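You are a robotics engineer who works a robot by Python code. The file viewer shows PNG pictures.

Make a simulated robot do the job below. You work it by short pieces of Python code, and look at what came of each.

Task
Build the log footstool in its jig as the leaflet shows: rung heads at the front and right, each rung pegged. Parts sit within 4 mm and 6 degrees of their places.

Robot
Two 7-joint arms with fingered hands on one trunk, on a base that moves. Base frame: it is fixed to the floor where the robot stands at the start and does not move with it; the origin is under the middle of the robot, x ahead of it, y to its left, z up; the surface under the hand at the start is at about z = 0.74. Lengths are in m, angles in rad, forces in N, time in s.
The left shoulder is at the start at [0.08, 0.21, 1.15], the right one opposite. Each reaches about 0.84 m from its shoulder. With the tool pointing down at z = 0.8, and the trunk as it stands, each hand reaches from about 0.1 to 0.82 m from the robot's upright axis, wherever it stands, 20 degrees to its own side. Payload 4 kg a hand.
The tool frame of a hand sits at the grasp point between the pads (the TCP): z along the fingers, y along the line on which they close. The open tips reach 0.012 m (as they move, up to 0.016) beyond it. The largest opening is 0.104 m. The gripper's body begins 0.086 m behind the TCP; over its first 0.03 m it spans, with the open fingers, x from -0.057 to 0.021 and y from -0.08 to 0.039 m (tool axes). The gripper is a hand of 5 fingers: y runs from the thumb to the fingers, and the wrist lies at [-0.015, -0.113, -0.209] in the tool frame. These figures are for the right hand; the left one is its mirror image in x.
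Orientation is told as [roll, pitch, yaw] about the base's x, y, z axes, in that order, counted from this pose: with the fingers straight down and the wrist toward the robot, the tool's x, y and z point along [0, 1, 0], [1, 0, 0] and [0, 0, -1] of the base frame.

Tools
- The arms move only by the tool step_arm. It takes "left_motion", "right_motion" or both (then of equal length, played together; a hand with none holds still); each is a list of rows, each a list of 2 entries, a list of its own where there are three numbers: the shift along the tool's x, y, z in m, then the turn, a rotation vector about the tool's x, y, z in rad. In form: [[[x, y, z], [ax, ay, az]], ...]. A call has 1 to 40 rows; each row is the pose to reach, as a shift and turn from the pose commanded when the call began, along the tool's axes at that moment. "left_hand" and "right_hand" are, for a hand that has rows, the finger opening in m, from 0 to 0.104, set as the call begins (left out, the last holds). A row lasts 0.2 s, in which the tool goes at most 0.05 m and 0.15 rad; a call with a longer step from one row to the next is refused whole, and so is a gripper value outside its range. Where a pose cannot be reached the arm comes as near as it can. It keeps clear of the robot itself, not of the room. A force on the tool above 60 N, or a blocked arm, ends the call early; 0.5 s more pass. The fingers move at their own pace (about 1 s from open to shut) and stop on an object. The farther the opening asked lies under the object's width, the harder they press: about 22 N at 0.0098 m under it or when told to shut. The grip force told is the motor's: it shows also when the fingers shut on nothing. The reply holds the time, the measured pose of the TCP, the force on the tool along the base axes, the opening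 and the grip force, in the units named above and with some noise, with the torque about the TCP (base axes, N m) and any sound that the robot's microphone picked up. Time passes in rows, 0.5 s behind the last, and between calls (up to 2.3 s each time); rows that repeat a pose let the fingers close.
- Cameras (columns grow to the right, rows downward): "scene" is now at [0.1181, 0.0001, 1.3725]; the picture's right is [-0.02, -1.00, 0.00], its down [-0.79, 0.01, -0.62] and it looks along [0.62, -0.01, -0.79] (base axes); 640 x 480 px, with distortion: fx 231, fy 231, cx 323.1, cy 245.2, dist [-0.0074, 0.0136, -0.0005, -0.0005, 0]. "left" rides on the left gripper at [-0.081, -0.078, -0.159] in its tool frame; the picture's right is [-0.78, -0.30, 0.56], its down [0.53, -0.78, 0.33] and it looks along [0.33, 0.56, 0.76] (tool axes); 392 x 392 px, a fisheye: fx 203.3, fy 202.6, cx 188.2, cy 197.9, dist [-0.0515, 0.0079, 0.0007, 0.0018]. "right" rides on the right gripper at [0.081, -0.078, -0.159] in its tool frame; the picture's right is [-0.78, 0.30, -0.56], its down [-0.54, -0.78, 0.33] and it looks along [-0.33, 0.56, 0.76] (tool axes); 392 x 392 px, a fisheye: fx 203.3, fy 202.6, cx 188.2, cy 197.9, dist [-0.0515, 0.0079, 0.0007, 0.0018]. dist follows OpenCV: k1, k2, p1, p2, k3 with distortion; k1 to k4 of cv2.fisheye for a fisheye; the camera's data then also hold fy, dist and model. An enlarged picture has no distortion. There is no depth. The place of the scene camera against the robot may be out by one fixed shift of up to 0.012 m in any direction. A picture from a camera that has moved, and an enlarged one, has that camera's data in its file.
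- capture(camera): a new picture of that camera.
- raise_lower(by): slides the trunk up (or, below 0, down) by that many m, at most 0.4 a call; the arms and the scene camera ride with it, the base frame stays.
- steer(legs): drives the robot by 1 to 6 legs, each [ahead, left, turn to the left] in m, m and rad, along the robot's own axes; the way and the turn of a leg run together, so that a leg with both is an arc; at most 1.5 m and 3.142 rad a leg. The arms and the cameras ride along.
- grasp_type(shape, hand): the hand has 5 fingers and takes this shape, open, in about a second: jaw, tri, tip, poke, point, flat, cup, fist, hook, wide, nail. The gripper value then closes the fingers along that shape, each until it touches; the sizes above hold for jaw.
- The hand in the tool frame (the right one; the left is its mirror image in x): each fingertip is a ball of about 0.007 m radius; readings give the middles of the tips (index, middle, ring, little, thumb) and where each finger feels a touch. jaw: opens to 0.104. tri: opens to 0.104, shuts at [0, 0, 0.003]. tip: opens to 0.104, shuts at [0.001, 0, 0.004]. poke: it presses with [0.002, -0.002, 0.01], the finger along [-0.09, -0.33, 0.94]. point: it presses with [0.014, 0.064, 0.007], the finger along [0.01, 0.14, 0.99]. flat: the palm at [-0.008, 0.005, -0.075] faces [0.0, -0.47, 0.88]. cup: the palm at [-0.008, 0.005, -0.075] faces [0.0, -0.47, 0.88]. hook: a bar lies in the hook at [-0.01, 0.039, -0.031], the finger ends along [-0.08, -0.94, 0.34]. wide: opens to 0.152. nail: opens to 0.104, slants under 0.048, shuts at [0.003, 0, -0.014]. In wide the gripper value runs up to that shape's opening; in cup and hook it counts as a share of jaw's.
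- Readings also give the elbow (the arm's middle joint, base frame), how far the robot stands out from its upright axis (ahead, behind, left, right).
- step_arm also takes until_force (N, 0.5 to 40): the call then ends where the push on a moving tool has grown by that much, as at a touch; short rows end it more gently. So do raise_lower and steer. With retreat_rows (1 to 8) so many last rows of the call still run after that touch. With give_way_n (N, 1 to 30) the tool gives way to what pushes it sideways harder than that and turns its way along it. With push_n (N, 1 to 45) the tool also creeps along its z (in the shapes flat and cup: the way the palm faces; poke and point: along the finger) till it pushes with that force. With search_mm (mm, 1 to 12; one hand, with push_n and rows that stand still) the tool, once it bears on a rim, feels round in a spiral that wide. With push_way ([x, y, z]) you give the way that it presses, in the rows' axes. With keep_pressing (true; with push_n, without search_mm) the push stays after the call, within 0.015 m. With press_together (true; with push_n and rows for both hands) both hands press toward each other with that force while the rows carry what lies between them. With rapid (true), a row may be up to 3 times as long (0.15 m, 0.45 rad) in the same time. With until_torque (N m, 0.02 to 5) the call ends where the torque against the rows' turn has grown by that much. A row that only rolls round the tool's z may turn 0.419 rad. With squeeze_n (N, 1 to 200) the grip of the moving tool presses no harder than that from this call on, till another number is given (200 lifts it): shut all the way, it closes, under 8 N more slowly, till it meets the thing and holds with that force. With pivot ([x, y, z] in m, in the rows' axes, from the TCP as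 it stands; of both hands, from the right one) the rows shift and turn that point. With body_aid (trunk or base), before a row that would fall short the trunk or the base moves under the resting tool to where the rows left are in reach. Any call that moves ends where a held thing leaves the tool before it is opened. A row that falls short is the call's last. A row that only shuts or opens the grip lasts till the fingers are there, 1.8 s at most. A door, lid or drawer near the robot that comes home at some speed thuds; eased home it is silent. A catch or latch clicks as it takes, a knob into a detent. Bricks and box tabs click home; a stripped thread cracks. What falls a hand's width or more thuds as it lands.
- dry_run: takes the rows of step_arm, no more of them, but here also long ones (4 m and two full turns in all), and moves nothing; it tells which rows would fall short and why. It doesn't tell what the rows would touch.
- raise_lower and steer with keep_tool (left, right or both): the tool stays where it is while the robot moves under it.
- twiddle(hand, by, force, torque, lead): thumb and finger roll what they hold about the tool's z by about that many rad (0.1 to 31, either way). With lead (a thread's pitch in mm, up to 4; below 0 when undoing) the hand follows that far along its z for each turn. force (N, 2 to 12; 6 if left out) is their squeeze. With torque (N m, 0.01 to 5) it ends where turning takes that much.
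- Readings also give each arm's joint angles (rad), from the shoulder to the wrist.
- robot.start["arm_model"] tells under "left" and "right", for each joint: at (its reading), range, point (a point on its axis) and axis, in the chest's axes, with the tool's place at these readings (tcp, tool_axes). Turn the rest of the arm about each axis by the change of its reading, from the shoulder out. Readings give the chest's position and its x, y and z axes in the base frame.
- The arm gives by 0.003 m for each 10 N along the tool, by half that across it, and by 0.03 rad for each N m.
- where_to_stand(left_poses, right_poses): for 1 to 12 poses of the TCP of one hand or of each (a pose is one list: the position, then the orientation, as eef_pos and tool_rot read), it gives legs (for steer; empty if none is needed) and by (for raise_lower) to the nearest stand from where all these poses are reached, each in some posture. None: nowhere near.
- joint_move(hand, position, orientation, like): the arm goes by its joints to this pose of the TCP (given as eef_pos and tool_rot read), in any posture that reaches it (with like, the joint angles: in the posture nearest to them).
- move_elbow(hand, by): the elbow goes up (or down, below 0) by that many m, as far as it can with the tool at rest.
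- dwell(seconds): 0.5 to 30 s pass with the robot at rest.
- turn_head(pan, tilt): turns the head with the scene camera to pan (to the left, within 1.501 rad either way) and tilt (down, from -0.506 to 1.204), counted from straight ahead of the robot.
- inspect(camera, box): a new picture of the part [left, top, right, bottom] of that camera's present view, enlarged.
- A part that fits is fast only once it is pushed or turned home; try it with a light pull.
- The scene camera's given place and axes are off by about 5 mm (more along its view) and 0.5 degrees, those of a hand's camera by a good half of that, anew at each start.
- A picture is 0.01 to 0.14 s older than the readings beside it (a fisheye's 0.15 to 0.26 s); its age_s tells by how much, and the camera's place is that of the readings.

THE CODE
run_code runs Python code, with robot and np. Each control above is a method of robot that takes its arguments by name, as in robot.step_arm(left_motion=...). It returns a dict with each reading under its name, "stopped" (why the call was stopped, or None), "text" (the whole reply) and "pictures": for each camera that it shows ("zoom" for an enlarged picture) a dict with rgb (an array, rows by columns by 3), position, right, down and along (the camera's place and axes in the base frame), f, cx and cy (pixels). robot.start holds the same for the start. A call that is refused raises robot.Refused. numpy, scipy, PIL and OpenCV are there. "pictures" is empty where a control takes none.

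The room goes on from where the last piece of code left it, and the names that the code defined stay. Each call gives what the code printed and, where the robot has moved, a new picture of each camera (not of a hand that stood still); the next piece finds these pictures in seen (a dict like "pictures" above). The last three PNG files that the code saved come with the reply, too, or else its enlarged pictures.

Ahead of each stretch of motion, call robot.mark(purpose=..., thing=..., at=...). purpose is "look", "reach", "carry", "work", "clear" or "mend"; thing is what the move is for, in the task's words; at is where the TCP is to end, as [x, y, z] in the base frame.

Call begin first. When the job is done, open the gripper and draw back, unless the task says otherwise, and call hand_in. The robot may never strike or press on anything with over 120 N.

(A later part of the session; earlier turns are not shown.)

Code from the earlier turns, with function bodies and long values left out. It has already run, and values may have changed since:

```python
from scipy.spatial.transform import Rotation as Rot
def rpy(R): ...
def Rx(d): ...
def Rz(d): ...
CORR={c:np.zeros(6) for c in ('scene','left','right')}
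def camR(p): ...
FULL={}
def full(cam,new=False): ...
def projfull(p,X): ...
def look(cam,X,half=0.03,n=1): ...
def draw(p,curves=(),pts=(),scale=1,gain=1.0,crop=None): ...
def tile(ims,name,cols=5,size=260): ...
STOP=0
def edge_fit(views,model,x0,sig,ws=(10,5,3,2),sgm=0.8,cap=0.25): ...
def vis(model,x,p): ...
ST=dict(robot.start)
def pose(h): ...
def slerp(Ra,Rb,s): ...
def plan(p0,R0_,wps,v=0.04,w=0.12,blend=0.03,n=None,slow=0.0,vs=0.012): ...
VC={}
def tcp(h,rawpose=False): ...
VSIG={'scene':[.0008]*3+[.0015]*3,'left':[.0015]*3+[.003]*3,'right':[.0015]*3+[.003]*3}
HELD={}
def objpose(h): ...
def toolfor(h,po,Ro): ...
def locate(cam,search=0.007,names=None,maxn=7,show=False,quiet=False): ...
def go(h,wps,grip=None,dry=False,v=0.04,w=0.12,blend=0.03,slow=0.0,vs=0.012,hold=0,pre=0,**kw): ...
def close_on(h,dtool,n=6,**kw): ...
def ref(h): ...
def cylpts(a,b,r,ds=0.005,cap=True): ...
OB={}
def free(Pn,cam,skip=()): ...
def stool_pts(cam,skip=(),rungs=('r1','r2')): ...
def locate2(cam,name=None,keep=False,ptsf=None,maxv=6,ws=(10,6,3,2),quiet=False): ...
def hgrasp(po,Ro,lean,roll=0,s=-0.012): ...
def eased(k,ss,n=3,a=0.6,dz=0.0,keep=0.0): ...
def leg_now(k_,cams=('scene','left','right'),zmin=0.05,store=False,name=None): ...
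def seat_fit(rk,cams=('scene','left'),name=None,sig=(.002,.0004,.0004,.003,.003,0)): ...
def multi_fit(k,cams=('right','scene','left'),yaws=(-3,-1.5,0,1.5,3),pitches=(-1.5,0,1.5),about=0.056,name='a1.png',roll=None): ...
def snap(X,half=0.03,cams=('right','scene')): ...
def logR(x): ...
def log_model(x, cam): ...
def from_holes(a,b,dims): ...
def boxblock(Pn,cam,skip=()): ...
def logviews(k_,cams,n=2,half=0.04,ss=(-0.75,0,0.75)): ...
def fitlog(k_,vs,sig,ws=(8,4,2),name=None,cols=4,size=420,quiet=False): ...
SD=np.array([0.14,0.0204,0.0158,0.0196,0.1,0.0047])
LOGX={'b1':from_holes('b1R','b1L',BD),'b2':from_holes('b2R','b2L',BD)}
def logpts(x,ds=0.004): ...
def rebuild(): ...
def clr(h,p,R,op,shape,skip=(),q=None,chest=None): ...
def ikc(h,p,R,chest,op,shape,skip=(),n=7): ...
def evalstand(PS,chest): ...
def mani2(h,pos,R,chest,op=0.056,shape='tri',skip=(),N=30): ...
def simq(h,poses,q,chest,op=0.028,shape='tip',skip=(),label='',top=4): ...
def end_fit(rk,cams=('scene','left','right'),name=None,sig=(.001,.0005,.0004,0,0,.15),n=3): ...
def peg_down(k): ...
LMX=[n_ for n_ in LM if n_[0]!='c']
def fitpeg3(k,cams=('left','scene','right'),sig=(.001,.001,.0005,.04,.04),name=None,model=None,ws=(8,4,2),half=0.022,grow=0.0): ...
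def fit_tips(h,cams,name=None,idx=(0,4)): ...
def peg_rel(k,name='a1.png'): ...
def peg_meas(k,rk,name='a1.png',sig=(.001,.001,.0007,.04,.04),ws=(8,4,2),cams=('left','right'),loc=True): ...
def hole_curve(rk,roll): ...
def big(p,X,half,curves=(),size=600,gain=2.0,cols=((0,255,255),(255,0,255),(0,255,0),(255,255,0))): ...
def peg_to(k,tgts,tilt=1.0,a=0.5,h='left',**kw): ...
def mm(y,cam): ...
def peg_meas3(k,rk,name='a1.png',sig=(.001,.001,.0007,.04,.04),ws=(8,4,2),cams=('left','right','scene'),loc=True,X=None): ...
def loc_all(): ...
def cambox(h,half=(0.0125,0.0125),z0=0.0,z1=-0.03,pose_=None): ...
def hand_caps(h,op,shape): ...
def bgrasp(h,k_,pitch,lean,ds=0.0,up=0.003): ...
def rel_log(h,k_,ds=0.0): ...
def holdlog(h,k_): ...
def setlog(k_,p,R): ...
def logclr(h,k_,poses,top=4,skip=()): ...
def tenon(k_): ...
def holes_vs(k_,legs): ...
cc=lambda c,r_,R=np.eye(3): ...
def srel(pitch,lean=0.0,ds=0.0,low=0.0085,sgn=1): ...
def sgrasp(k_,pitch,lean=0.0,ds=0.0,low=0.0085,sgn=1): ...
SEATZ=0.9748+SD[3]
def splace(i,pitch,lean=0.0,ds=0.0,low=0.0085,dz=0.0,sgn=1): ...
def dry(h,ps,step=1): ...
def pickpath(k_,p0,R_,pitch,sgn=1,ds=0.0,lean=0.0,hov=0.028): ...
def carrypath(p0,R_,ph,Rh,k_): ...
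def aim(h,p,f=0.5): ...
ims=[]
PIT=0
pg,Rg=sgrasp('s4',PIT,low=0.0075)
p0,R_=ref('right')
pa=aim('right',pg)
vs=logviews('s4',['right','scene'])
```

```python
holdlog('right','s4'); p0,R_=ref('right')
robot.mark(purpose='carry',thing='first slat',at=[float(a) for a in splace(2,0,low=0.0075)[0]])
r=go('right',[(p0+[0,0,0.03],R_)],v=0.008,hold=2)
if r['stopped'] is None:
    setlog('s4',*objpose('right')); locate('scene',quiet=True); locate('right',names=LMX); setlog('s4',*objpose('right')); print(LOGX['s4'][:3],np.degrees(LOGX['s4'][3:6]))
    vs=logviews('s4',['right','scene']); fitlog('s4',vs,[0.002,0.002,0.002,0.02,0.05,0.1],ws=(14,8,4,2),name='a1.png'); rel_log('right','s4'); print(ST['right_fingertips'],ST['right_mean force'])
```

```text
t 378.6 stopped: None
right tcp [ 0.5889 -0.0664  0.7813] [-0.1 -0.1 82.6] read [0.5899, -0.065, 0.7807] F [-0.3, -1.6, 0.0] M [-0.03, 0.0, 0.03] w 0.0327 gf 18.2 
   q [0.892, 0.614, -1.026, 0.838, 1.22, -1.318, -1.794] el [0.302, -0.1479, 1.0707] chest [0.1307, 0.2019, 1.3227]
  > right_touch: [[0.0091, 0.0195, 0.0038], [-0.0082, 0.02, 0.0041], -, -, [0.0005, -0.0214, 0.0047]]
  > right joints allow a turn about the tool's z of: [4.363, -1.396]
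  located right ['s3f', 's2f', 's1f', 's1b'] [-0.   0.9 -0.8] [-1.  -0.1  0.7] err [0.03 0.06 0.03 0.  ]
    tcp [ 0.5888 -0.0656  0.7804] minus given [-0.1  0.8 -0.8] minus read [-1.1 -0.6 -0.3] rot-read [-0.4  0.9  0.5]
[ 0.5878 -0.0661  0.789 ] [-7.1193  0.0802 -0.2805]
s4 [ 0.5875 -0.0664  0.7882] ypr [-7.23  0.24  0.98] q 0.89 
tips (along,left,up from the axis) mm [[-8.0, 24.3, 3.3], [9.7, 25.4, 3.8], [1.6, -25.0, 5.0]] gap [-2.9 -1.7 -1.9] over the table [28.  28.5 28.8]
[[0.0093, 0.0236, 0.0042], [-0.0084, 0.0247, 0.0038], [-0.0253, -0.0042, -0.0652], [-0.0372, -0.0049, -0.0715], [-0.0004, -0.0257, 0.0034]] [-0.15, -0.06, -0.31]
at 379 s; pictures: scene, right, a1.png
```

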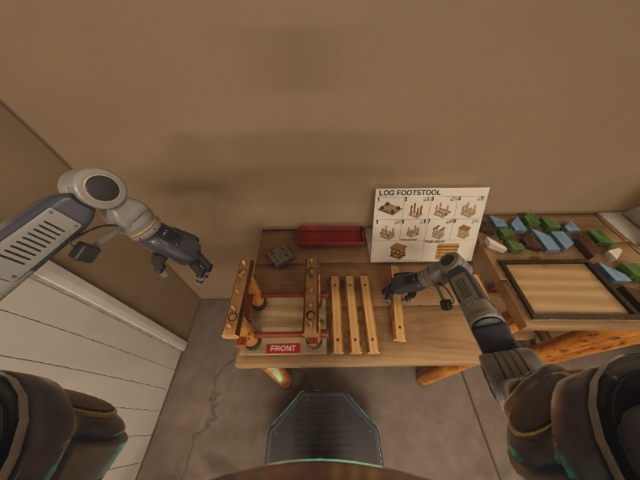

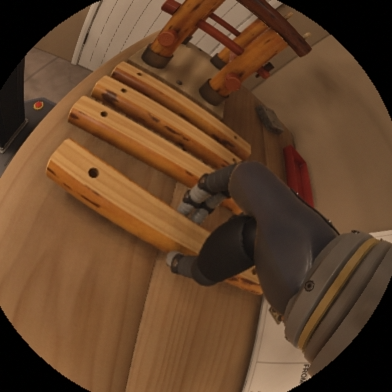

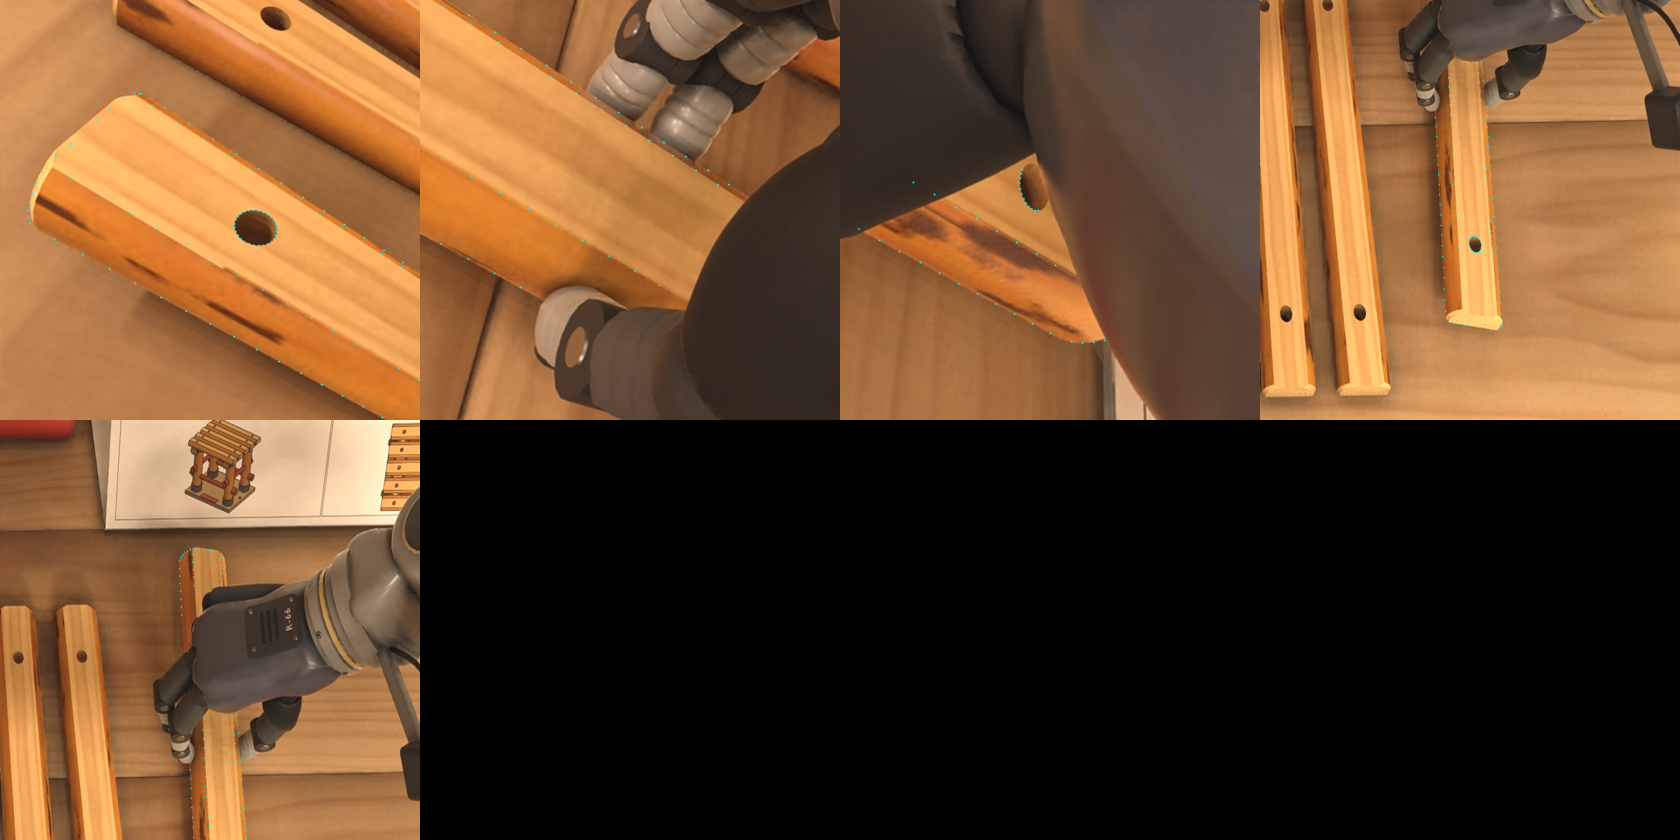

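```python
def left_pts():
    p,R=tcp('left'); return np.vstack([cylpts(p+R@a,p+R@b+[0,0,1e-4],r_,0.006) for n,a,b,r_ in hand_caps('left',ST['left_gripper_width'],'tri')])
def dowel(k_,i):
    x=LOGX[k_]; R=logR(x); s=1 if R[0,0]>0 else -1; return x[:3]+R@[s*i*x[12],0,x[14]]
def carry2(p0,R_,ph,Rh,k_):
    if k_=='s5': return [(p0+[0,0,0.03],R_),(np.array([p0[0],-0.34,0.88]),slerp(R_,Rh,0.1)),(np.array([0.55,-0.10,1.04]),slerp(R_,Rh,0.6)),(np.array([ph[0],0.22,1.055]),Rh),(ph+[0,-0.005,0.022],Rh),(ph,Rh)]
    y=min(p0[1],0.11)
    return [(p0+[0,-0.003 if k_=='s1' else 0,0.025],R_),(np.array([p0[0],y,0.86]),R_),(np.array([p0[0],min(y+0.04,0.11),1.045]),slerp(R_,Rh,0.12)),(np.array([ph[0],0.25,1.06]),slerp(R_,Rh,0.88)),(ph+[0,-0.005,0.024],Rh),(ph,Rh)]
locate2('left',quiet=True)
for k_ in ('b1','b2'):
    vs=logviews(k_,['left','scene']); fitlog(k_,vs,[0.002,0.002,0.0007,0.02,0.005,0.02])
holdlog('right','s4'); rebuild(); OB['lefthand']=left_pts()
dl,dr=dowel('b1',2),dowel('b2',2); print(dl,dr,np.linalg.norm(dl-dr))
def slat_target(i,dz,sgn=1):
    dl,dr=dowel('b1',i),dowel('b2',i); c=(dl+dr)/2; yaw=np.degrees(np.arctan2(*(dr-dl)[[1,0]]))
    return toolfor('right',[c[0],c[1],SEATZ+dz],Rz(yaw if sgn==1 else yaw+180))
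ph,Rh=slat_target(2,0.031); p0,R_=ref('right'); wps=carry2(p0,R_,ph,Rh,'s4')[1:]
ps=plan(p0,R_,wps,v=0.032,w=0.10,slow=0.01); print(ph,rpy(Rh))
simq('right',ps,ST['right_joint angles'],ST['chest position'],0.034,'tri',('s4',),'carry',5); logclr('right','s4',ps,6); print(dry('right',ps))
```

```text
b1 [0.5249 0.425  0.9742] ypr [ 0.09 -0.33  1.11] q 0.65 
b2 [0.526  0.2271 0.9743] ypr [180.     0.19   0.88] q 0.73 
[0.6168 0.4247 0.9946] [0.6179 0.2274 0.9944] 0.19730404166406698
[0.6182 0.3249 1.0176] [-0.0065  0.0167  0.0036]
carry 25 rows err 0.0001 margin 0.31 q [-0.26  0.92 -0.99  1.32  0.17 -1.63  1.16] el [0.44 0.03 1.13] [(39, 'table', 'thumbtip', 0), (43, 'lefthand', 'cam', 24), (53, 'b2', 'tip0', 18), (53, 's3', 'finger0', 0), (76, 'leg3', 'thumbtip', 18)]
  held part [(np.float64(19.7), 'b1', 24), (np.float64(19.9), 'b2', 24), (np.float64(32.5), 'leg1', 24), (np.float64(33.1), 'leg3', 24), (np.float64(37.5), 'table', 0), (np.float64(52.3), 's3', 0)]
['every row is in reach']
at 379 s; pictures: scene, 8396_zoom.png, 8397_zoom.png, 8398_zoom.png
```

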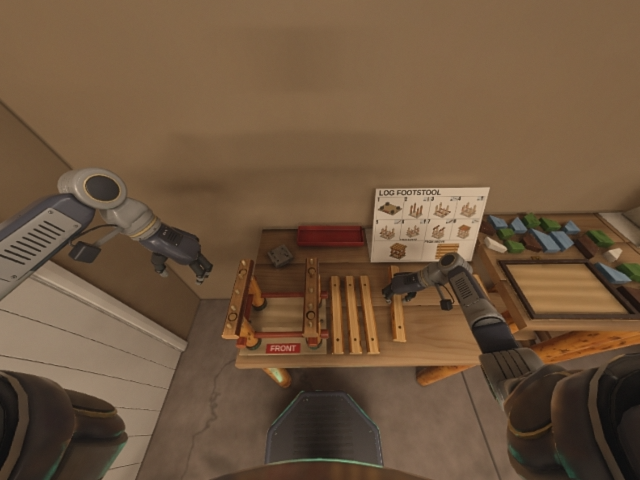

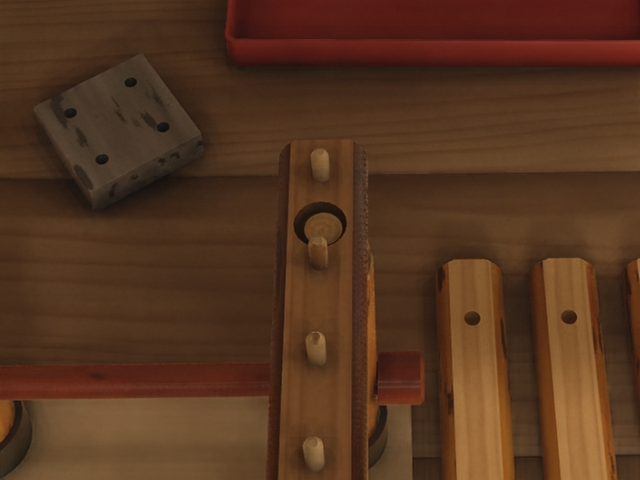

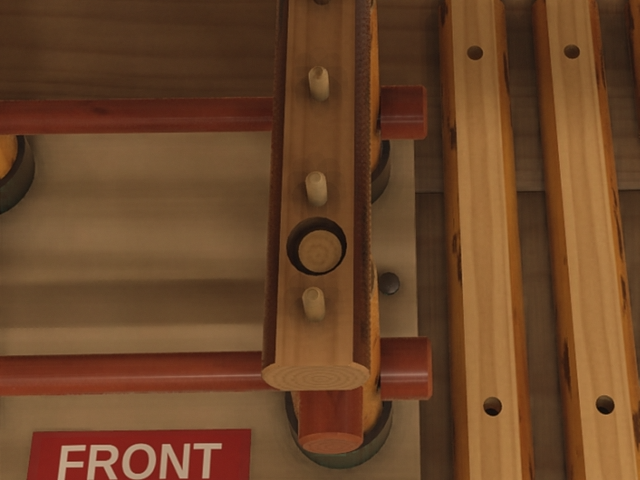

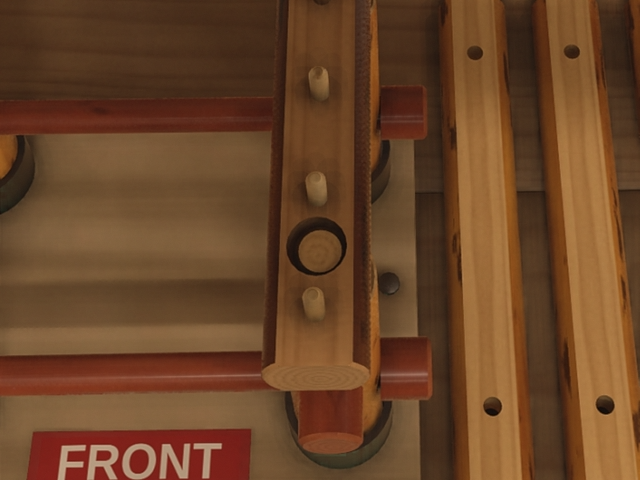

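```python
r=go('right',wps,v=0.032,w=0.10,slow=0.01,hold=2)
def loc3():
    locate('scene',quiet=True); locate2('left',ptsf=top_pts,quiet=True); locate2('right',ptsf=top_pts,ws=(12,8,4,2),quiet=False)
```

```text
t 384.9 stopped: None
right tcp [0.6185 0.3253 1.0183] [-0.3  0.9  0.3] read [0.618, 0.3264, 1.018] F [0.3, 0.8, -1.0] M [-0.01, -0.02, -0.04] w 0.0312 gf 18.0 
   q [-0.246, 0.923, -1.009, 1.339, 0.176, -1.634, 1.168] el [0.4402, 0.0329, 1.1345] chest [0.1314, 0.203, 1.3244]
  > right_touch: [[0.0085, 0.0192, 0.0058], [-0.0082, 0.0187, 0.0047], -, -, [0.0009, -0.0201, 0.0044]]
  > right joints allow a turn about the tool's z of: [1.396, -2.443]
at 385 s; pictures: scene, right
```

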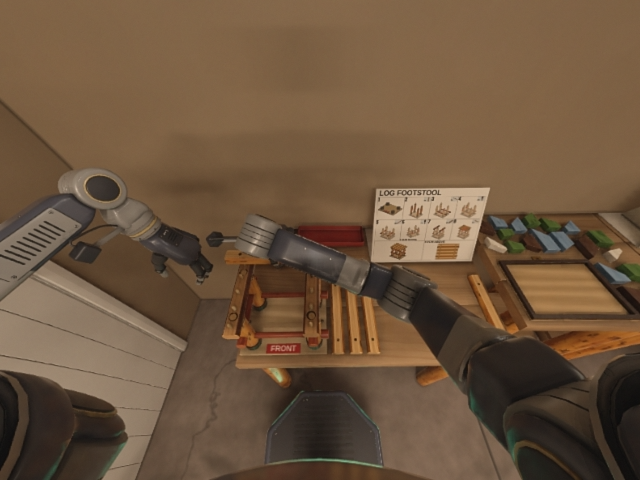

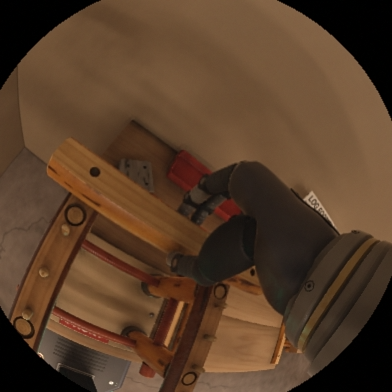

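```python
def joint(keys,cams=('right','left','scene'),ws=(12,8,4,2),sigs=None,name=None,extra=(),quiet=False,n=2,fixed=()):
    """fit logs and the hand cameras' places together; legs and cups are the fixed frame"""
    sigs=sigs or {}; vs=[]; vc=[]
    for c_ in cams:
        p=full(c_); pos=p['position']; cand=[]
        for k_ in list(keys)+list(fixed):
            Pn,T,Wm=log_model(LOGX[k_],pos); cand.append((Pn,Wm*free(Pn,pos,(k_,))*(1.0 if k_ in keys else 0.4)))
        if c_!='scene':
            Pn,T,Wm=stool_pts(pos); cand.append((Pn,Wm*0.35))
        Pn=np.vstack([a[0] for a in cand]); Wm=np.concatenate([a[1] for a in cand]); uv=projfull(p,Pn); W,H=(640,480) if c_=='scene' else (392,392)
        ok=(Wm>0)&(uv[:,0]>5)&(uv[:,0]<W-5)&(uv[:,1]>5)&(uv[:,1]<H-5)&((Pn-pos)@p['along']>0.42*np.linalg.norm(Pn-pos,axis=1)); Pn,Wm,uv=Pn[ok],Wm[ok],uv[ok]; rad=34; lf=np.ones(len(Pn),bool); m_=0
        while (lf*Wm).sum()>8 and m_<(8 if c_=='right' else 4):
            D=np.abs(uv[:,None]-uv[None]).max(2)<rad; sc=D@(lf*Wm); i=sc.argmax()
            if sc[i]<6: break
            v=look(c_,Pn[i],rad*1.1*np.linalg.norm(Pn[i]-pos)/(231 if c_=='scene' else 203),n=n); lf&=~D[i]
            if v is not None: vs.append(v); vc.append(c_); m_+=1
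    pos={c_:full(c_)['position'] for c_ in cams}; hc=[c_ for c_ in cams]
    x0=np.concatenate([LOGX[k_][:6] for k_ in keys]+[np.zeros(6)]*len(hc)); nk=len(keys)
    sg=np.concatenate([sigs.get(k_,[0.0015,0.0015,0.0005,0.015,0.004,0.02] if k_[0]=='b' else [0.002,0.002,0.002,0.03,0.04,0.08]) for k_ in keys]+[np.array(VSIG[c_])*0.7 if c_!='scene' else np.r_[[0.0003]*3,[0.0004]*3] for c_ in hc])
    st={}; msk={}; memo={}
    for c_ in cams:
        a=[stool_pts(pos[c_])]; a[0]=(a[0][0],a[0][1],a[0][2]*0.6)
        for k_ in fixed:
            Pn,T,Wm=log_model(LOGX[k_],pos[c_]); a.append((Pn,T,0.5*Wm*free(Pn,pos[c_],(k_,))))
        st[c_]=[np.concatenate([o[i] for o in a]) for i in range(3)]
        for k_ in keys: msk[c_,k_]=free(log_model(LOGX[k_],pos[c_])[0],pos[c_],(k_,))
    def mm(x,cam):
        c_=min(cams,key=lambda c:np.linalg.norm(pos[c]-cam)); out=[st[c_]]
        for j,k_ in enumerate(keys):
            key=(c_,k_,x[6*j:6*j+6].tobytes())
            if key not in memo:
                if len(memo)>400: memo.clear()
                Pn,T,Wm=log_model(np.r_[x[6*j:6*j+6],LOGX[k_][6:]],pos[c_]); memo[key]=(Pn,T,Wm*msk[c_,k_])
            out.append(memo[key])
        Pn,T,Wm=[np.concatenate([o[i] for o in out]) for i in range(3)]
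        d=x[6*(nk+hc.index(c_)):][:6]; Q=Rot.from_rotvec(d[3:]).as_matrix(); Pn=pos[c_]+(Pn-pos[c_])@Q.T+d[:3]; T=T@Q.T
        return Pn,T,Wm
    x,q=edge_fit(vs,mm,x0,sg,ws=ws)
    if name: tile([draw(v_,[vis(mm,x,v_)],scale=1.3,gain=1.5) for v_ in vs],name,4,420)
    for j,k_ in enumerate(keys):
        LOGX[k_]=np.r_[x[6*j:6*j+6],LOGX[k_][6:]]
        if not quiet: print(' ',k_,LOGX[k_][:3],'ypr',np.degrees(LOGX[k_][3:6]).round(2))
    for j,c_ in enumerate(hc):
        d=x[6*(nk+j):][:6]; p=full(c_); Q=Rot.from_rotvec(d[3:]).as_matrix(); Rr=p['raw'][1]; cn=pos[c_]-Q.T@d[:3]; Rn=Q.T@camR(p)
        VC[(c_,STOP)]=np.r_[Rr.T@(cn-p['raw'][0]),Rot.from_matrix(Rr.T@Rn).as_rotvec()]-CORR[c_]; FULL.pop(c_,None)
        if not quiet: print('  cam',c_,(d*1000).round(1),'' if c_=='scene' else ('tcp-read',((tcp(c_)[0]-pose(c_)[0])*1000).round(1)))
    print('  q',q,len(vs),'views')
def offs(k_,i):
    x=LOGX[k_]; R=logR(x); s=1 if R[1,0]>0 else -1; out=[]
    for b_,s_ in (('b1',s),('b2',-s)):
        d=x[:3]+R@[s_*x[10],0,-x[9]]-dowel(b_,i); out.append(d); print('  ',b_,'hole mouth - dowel tip',(d*1000).round(1))
    return np.array(out)
import time
t0=time.time()
for c_ in ('left','right'): VC[(c_,STOP)]=np.zeros(6); FULL.pop(c_,None)
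setlog('s4',*objpose('right')); locate('scene'); print(LOGX['s4'][:3],np.degrees(LOGX['s4'][3:6]))
joint(['b1','b2','s4'],name='a1.png'); offs('s4',2); rel_log('right','s4'); print(time.time()-t0)
```

```text
located scene ['cFR', 's1f', 's2f', 'cFL', 's3f', 'cBL', 's5b'] [-0.   0.1 -0.5] [-0.4 -0.   0.2] err [0.17 0.1  0.1  0.15 0.09 0.09 0.06]
[0.6177 0.3265 1.0262] [-89.6177   0.0821   0.0113]
  b1 [0.5243 0.4245 0.9754] ypr [0.13 0.1  0.21]
  b2 [0.526  0.2273 0.9744] ypr [179.83  -0.06   0.66]
  s4 [0.617  0.3261 1.0228] ypr [-90.19   1.05  -0.56]
  cam right [ 0.5 -0.3  2.7  0.8 -0.4 -0. ] ('tcp-read', array([-0.1, -1. , -2.3]))
  cam left [ 2.4  1.6 -0.7 -3.5  1.  -0.6] ('tcp-read', array([-1.1, -2.5, -0.2]))
  cam scene [ 1.4 -1.1  1.3  0.8  1.8  1.3] 
  q 0.79 16 views
   b1 hole mouth - dowel tip [ 0.7  1.8 10. ]
   b2 hole mouth - dowel tip [-1.6 -0.8  7.3]
tips (along,left,up from the axis) mm [[-8.6, 24.5, 4.1], [10.7, 24.5, 4.6], [1.5, -24.7, 5.5]] gap [-2.6 -2.4 -2.1] over the table [262.9 263.  264.5]
47.221731185913086
at 385 s; pictures: a1.png
```

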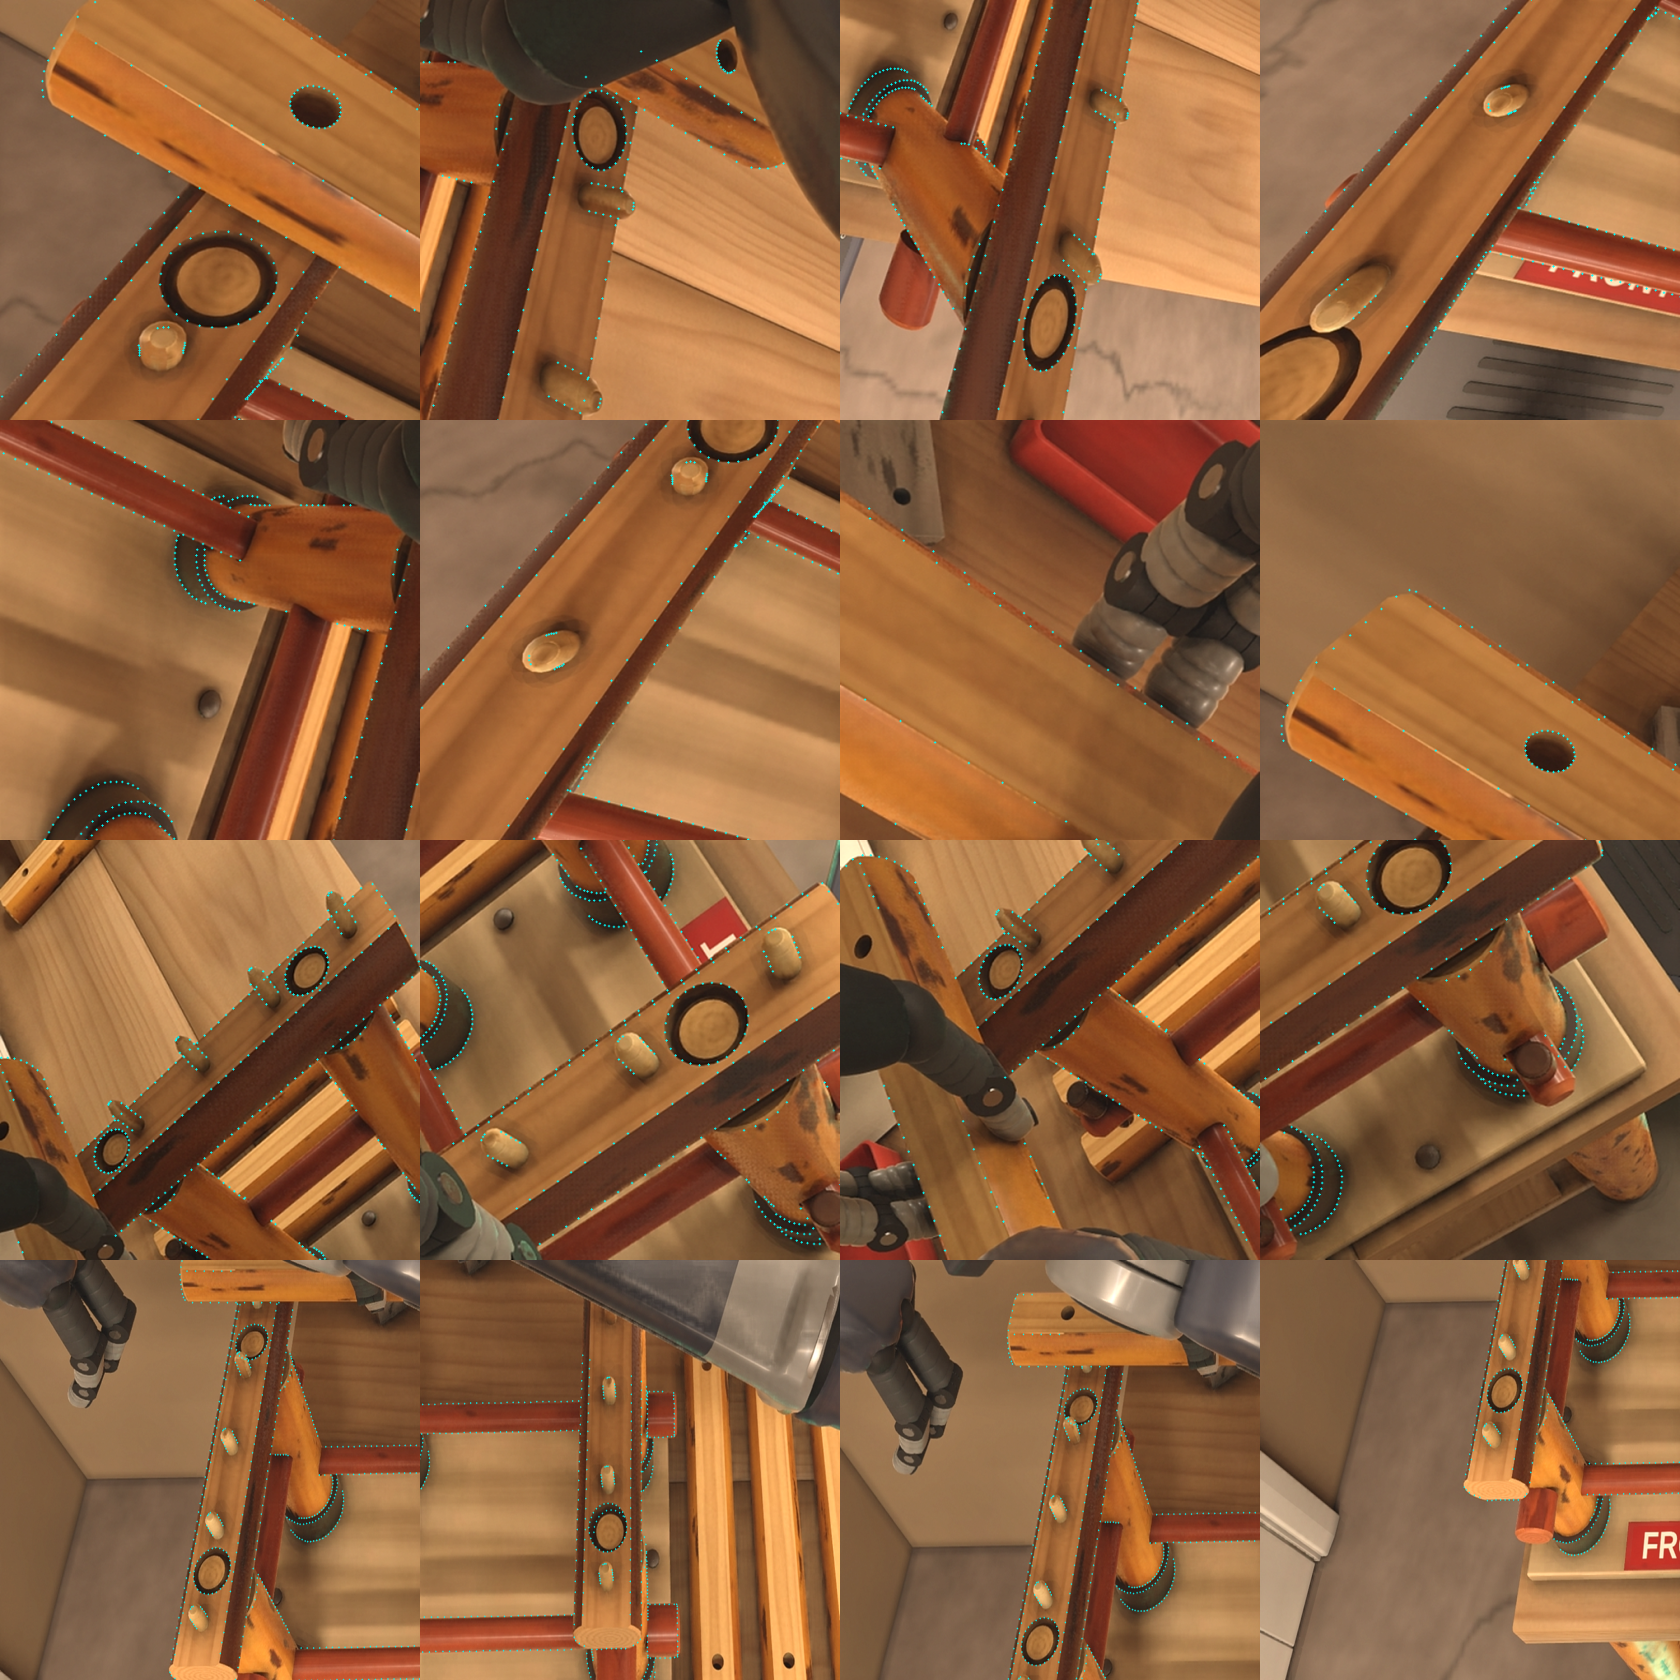

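```python
holdlog('right','s4')
def tipz(i): return (dowel('b1',i)[2]+dowel('b2',i)[2])/2
def slat_over(i,gap,sgn=1):
    dl,dr=dowel('b1',i),dowel('b2',i); c=(dl+dr)/2; yaw=np.degrees(np.arctan2(*(dr-dl)[[1,0]]))
    return toolfor('right',[c[0],c[1],c[2]+gap+SD[3]],Rz(yaw if sgn==1 else yaw+180))
pa,Ra=slat_over(2,0.0015); print(tcp('right')[0]-ref('right')[0])
r=go('right',[(aim('right',pa,0.7),Ra)],v=0.004,w=0.015,hold=2)
def refit(k_,i,name='a1.png',fixed=(),keys=None,cams=('right','left','scene'),ws=(8,4,2)):
    for c_ in ('left','right'): VC[(c_,STOP)]=VC.get((c_,'jl'),np.zeros(6)).copy(); FULL.pop(c_,None)
    if k_ in HELD.get('what',()): setlog(k_,*objpose('right'))
    locate('scene',quiet=True); joint(keys or ['b1','b2',k_],cams=cams,name=name,fixed=fixed,ws=ws)
    for c_ in ('left','right'): VC[(c_,'jl')]=VC[(c_,STOP)]*0.5
    d=offs(k_,i)
    if k_ in HELD.get('what',()): rel_log('right',k_); holdlog('right',k_)
    return d
HELD['what']=('s4',)
refit('s4',2,ws=(12,8,4,2))
```

```text
[-0.0013  0.0009 -0.0001]
t 385.8 stopped: None
right tcp [0.6183 0.3244 1.0122] [-1.4  0.2  1.1] read [0.6193, 0.3253, 1.0114] F [-0.1, 0.1, -0.8] M [0.01, -0.03, -0.03] w 0.0311 gf 18.5 
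   q [-0.248, 0.915, -1.026, 1.332, 0.159, -1.62, 1.162] el [0.4383, 0.0321, 1.1309] chest [0.1314, 0.2029, 1.3244]
  > right_touch: [[0.0095, 0.02, 0.005], [-0.0081, 0.019, 0.0054], -, -, [0.001, -0.0198, 0.0053]]
  > right joints allow a turn about the tool's z of: [1.396, -2.443]
  b1 [0.5242 0.4243 0.9754] ypr [0.18 0.15 0.21]
  b2 [0.526  0.2272 0.9744] ypr [179.84  -0.06   0.6 ]
  s4 [0.6172 0.3252 1.0171] ypr [-89.34  -0.14   0.28]
  cam right [ 0.1 -0.1  2.1  0.8  0.4  0.4] ('tcp-read', array([-1.1, -1. , -1.2]))
  cam left [ 2.7  1.9 -0.5 -3.5  1.5 -1.3] ('tcp-read', array([-1.3, -2.9, -0.4]))
  cam scene [ 1.5 -0.6  1.4  0.2  1.9  1.1] 
  q 0.81 16 views
   b1 hole mouth - dowel tip [-0.1  0.6  2.3]
   b2 hole mouth - dowel tip [ 0.4 -2.   3.7]
tips (along,left,up from the axis) mm [[-8.6, 24.5, 4.2], [10.7, 24.5, 4.6], [-0.1, -23.8, 6.4]] gap [-2.6 -2.4 -2.7] over the table [257.4 257.9 259.4]
at 386 s; pictures: scene, right, a1.png
```

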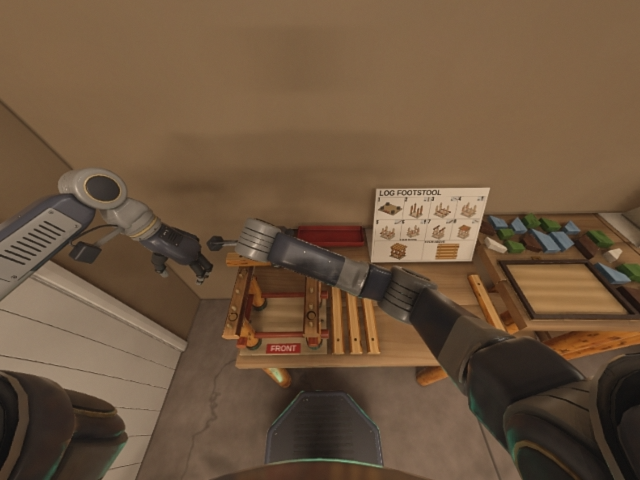

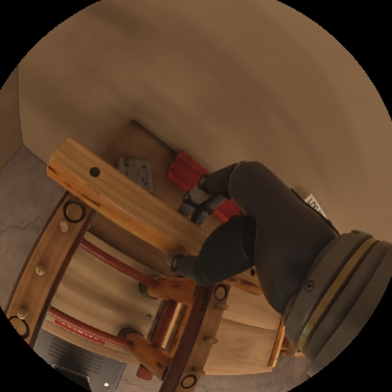

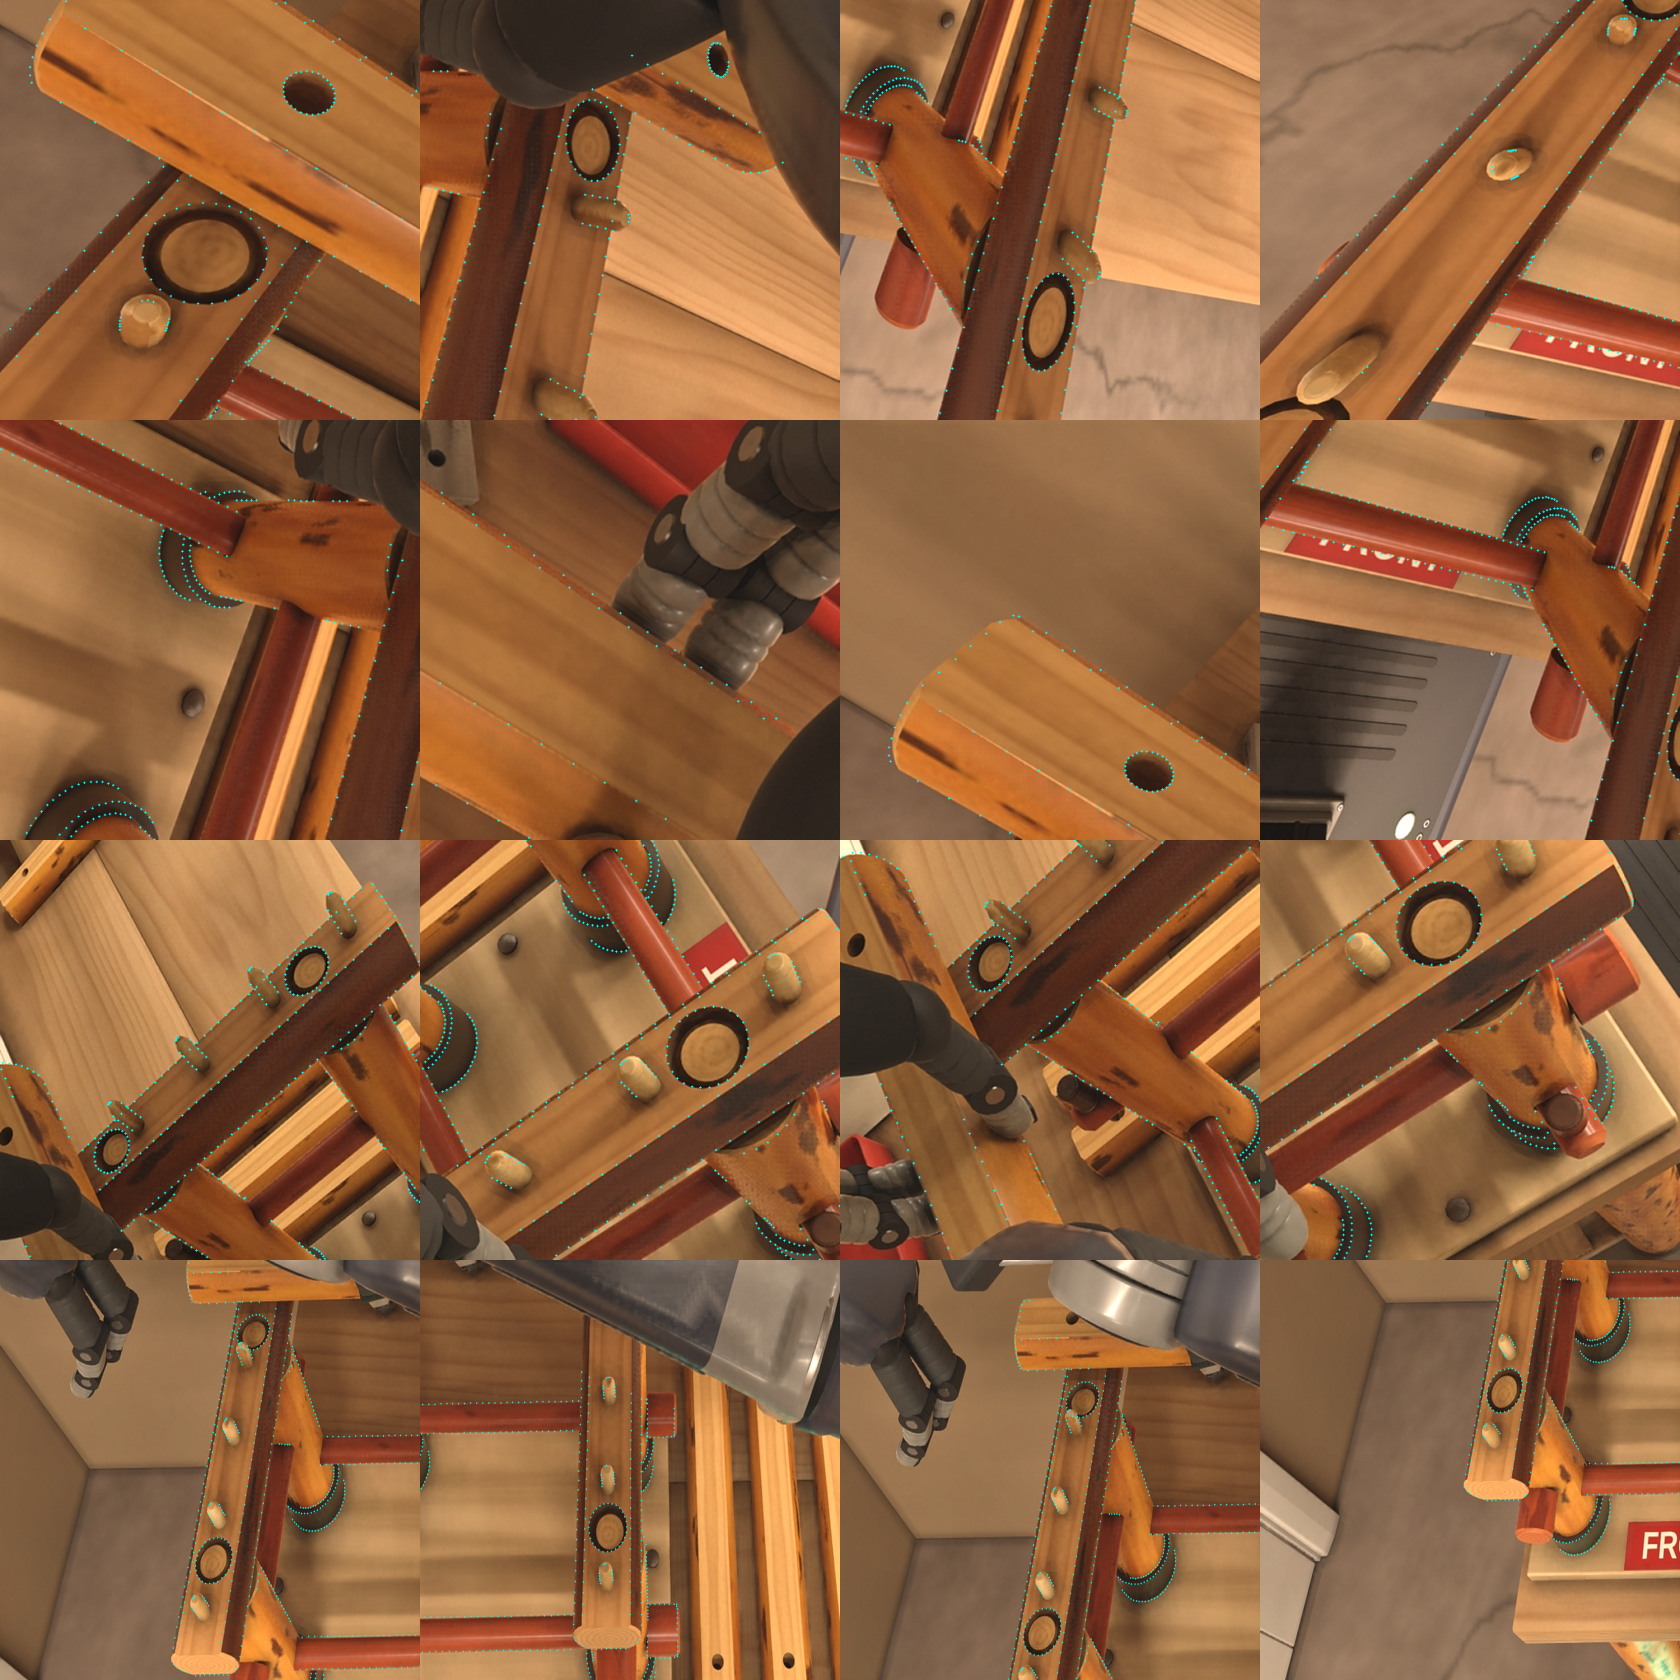

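```python
p0,R_=ref('right')
r=go('right',[(p0+[0,0.0008,-0.002],Rx(0.3)@R_),(p0+[0,0.0008,-0.011],Rx(0.3)@R_)],v=0.003,blend=0.001,hold=2,until_force=4)
print(r.get('right_mean force'),r['right_moment']); refit('s4',2)
```

```text
t 387.2 stopped: None
right tcp [0.6201 0.3259 1.0022] [-1.   0.3  1.1] read [0.6207, 0.3267, 1.0015] F [-0.3, -0.5, -1.5] M [-0.02, 0.0, -0.03] w 0.0309 gf 17.7 
   q [-0.246, 0.897, -1.028, 1.316, 0.148, -1.588, 1.169] el [0.4354, 0.0293, 1.125] chest [0.1313, 0.203, 1.3244]
  > right_touch: [[0.0098, 0.0184, 0.0063], [-0.0094, 0.0206, 0.0057], -, -, [0.0005, -0.0198, 0.0048]]
  > right joints allow a turn about the tool's z of: [1.396, -2.443]
[-0.77, 0.1, -0.41] [-0.02, 0.0, -0.03]
  b1 [0.5241 0.4243 0.9755] ypr [0.17 0.06 0.22]
  b2 [0.526  0.2271 0.9743] ypr [179.8   -0.04   0.56]
  s4 [0.6188 0.3259 1.0069] ypr [-89.27  -2.48  -1.08]
  cam right [ 0.5  0.5  1.   0.6 -0.5  1.8] ('tcp-read', array([-1.4, -1.6, -1.3]))
  cam left [ 1.7  1.1 -0.6 -2.9  1.6 -0.2] ('tcp-read', array([-1.6, -2.8,  0. ]))
  cam scene [ 2.1 -0.5  1.5  0.2  2.8  1.1] 
  q 0.77 16 views
   b1 hole mouth - dowel tip [  1.1   0.4 -12.2]
   b2 hole mouth - dowel tip [ 1.7 -1.9 -2.4]
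tips (along,left,up from the axis) mm [[-9.0, 24.2, 5.4], [10.3, 24.2, 4.9], [0.9, -24.3, 5.5]] gap [-2.6 -2.7 -2.5] over the table [247.5 247.9 248.9]
at 387 s; pictures: scene, right, a1.png
```

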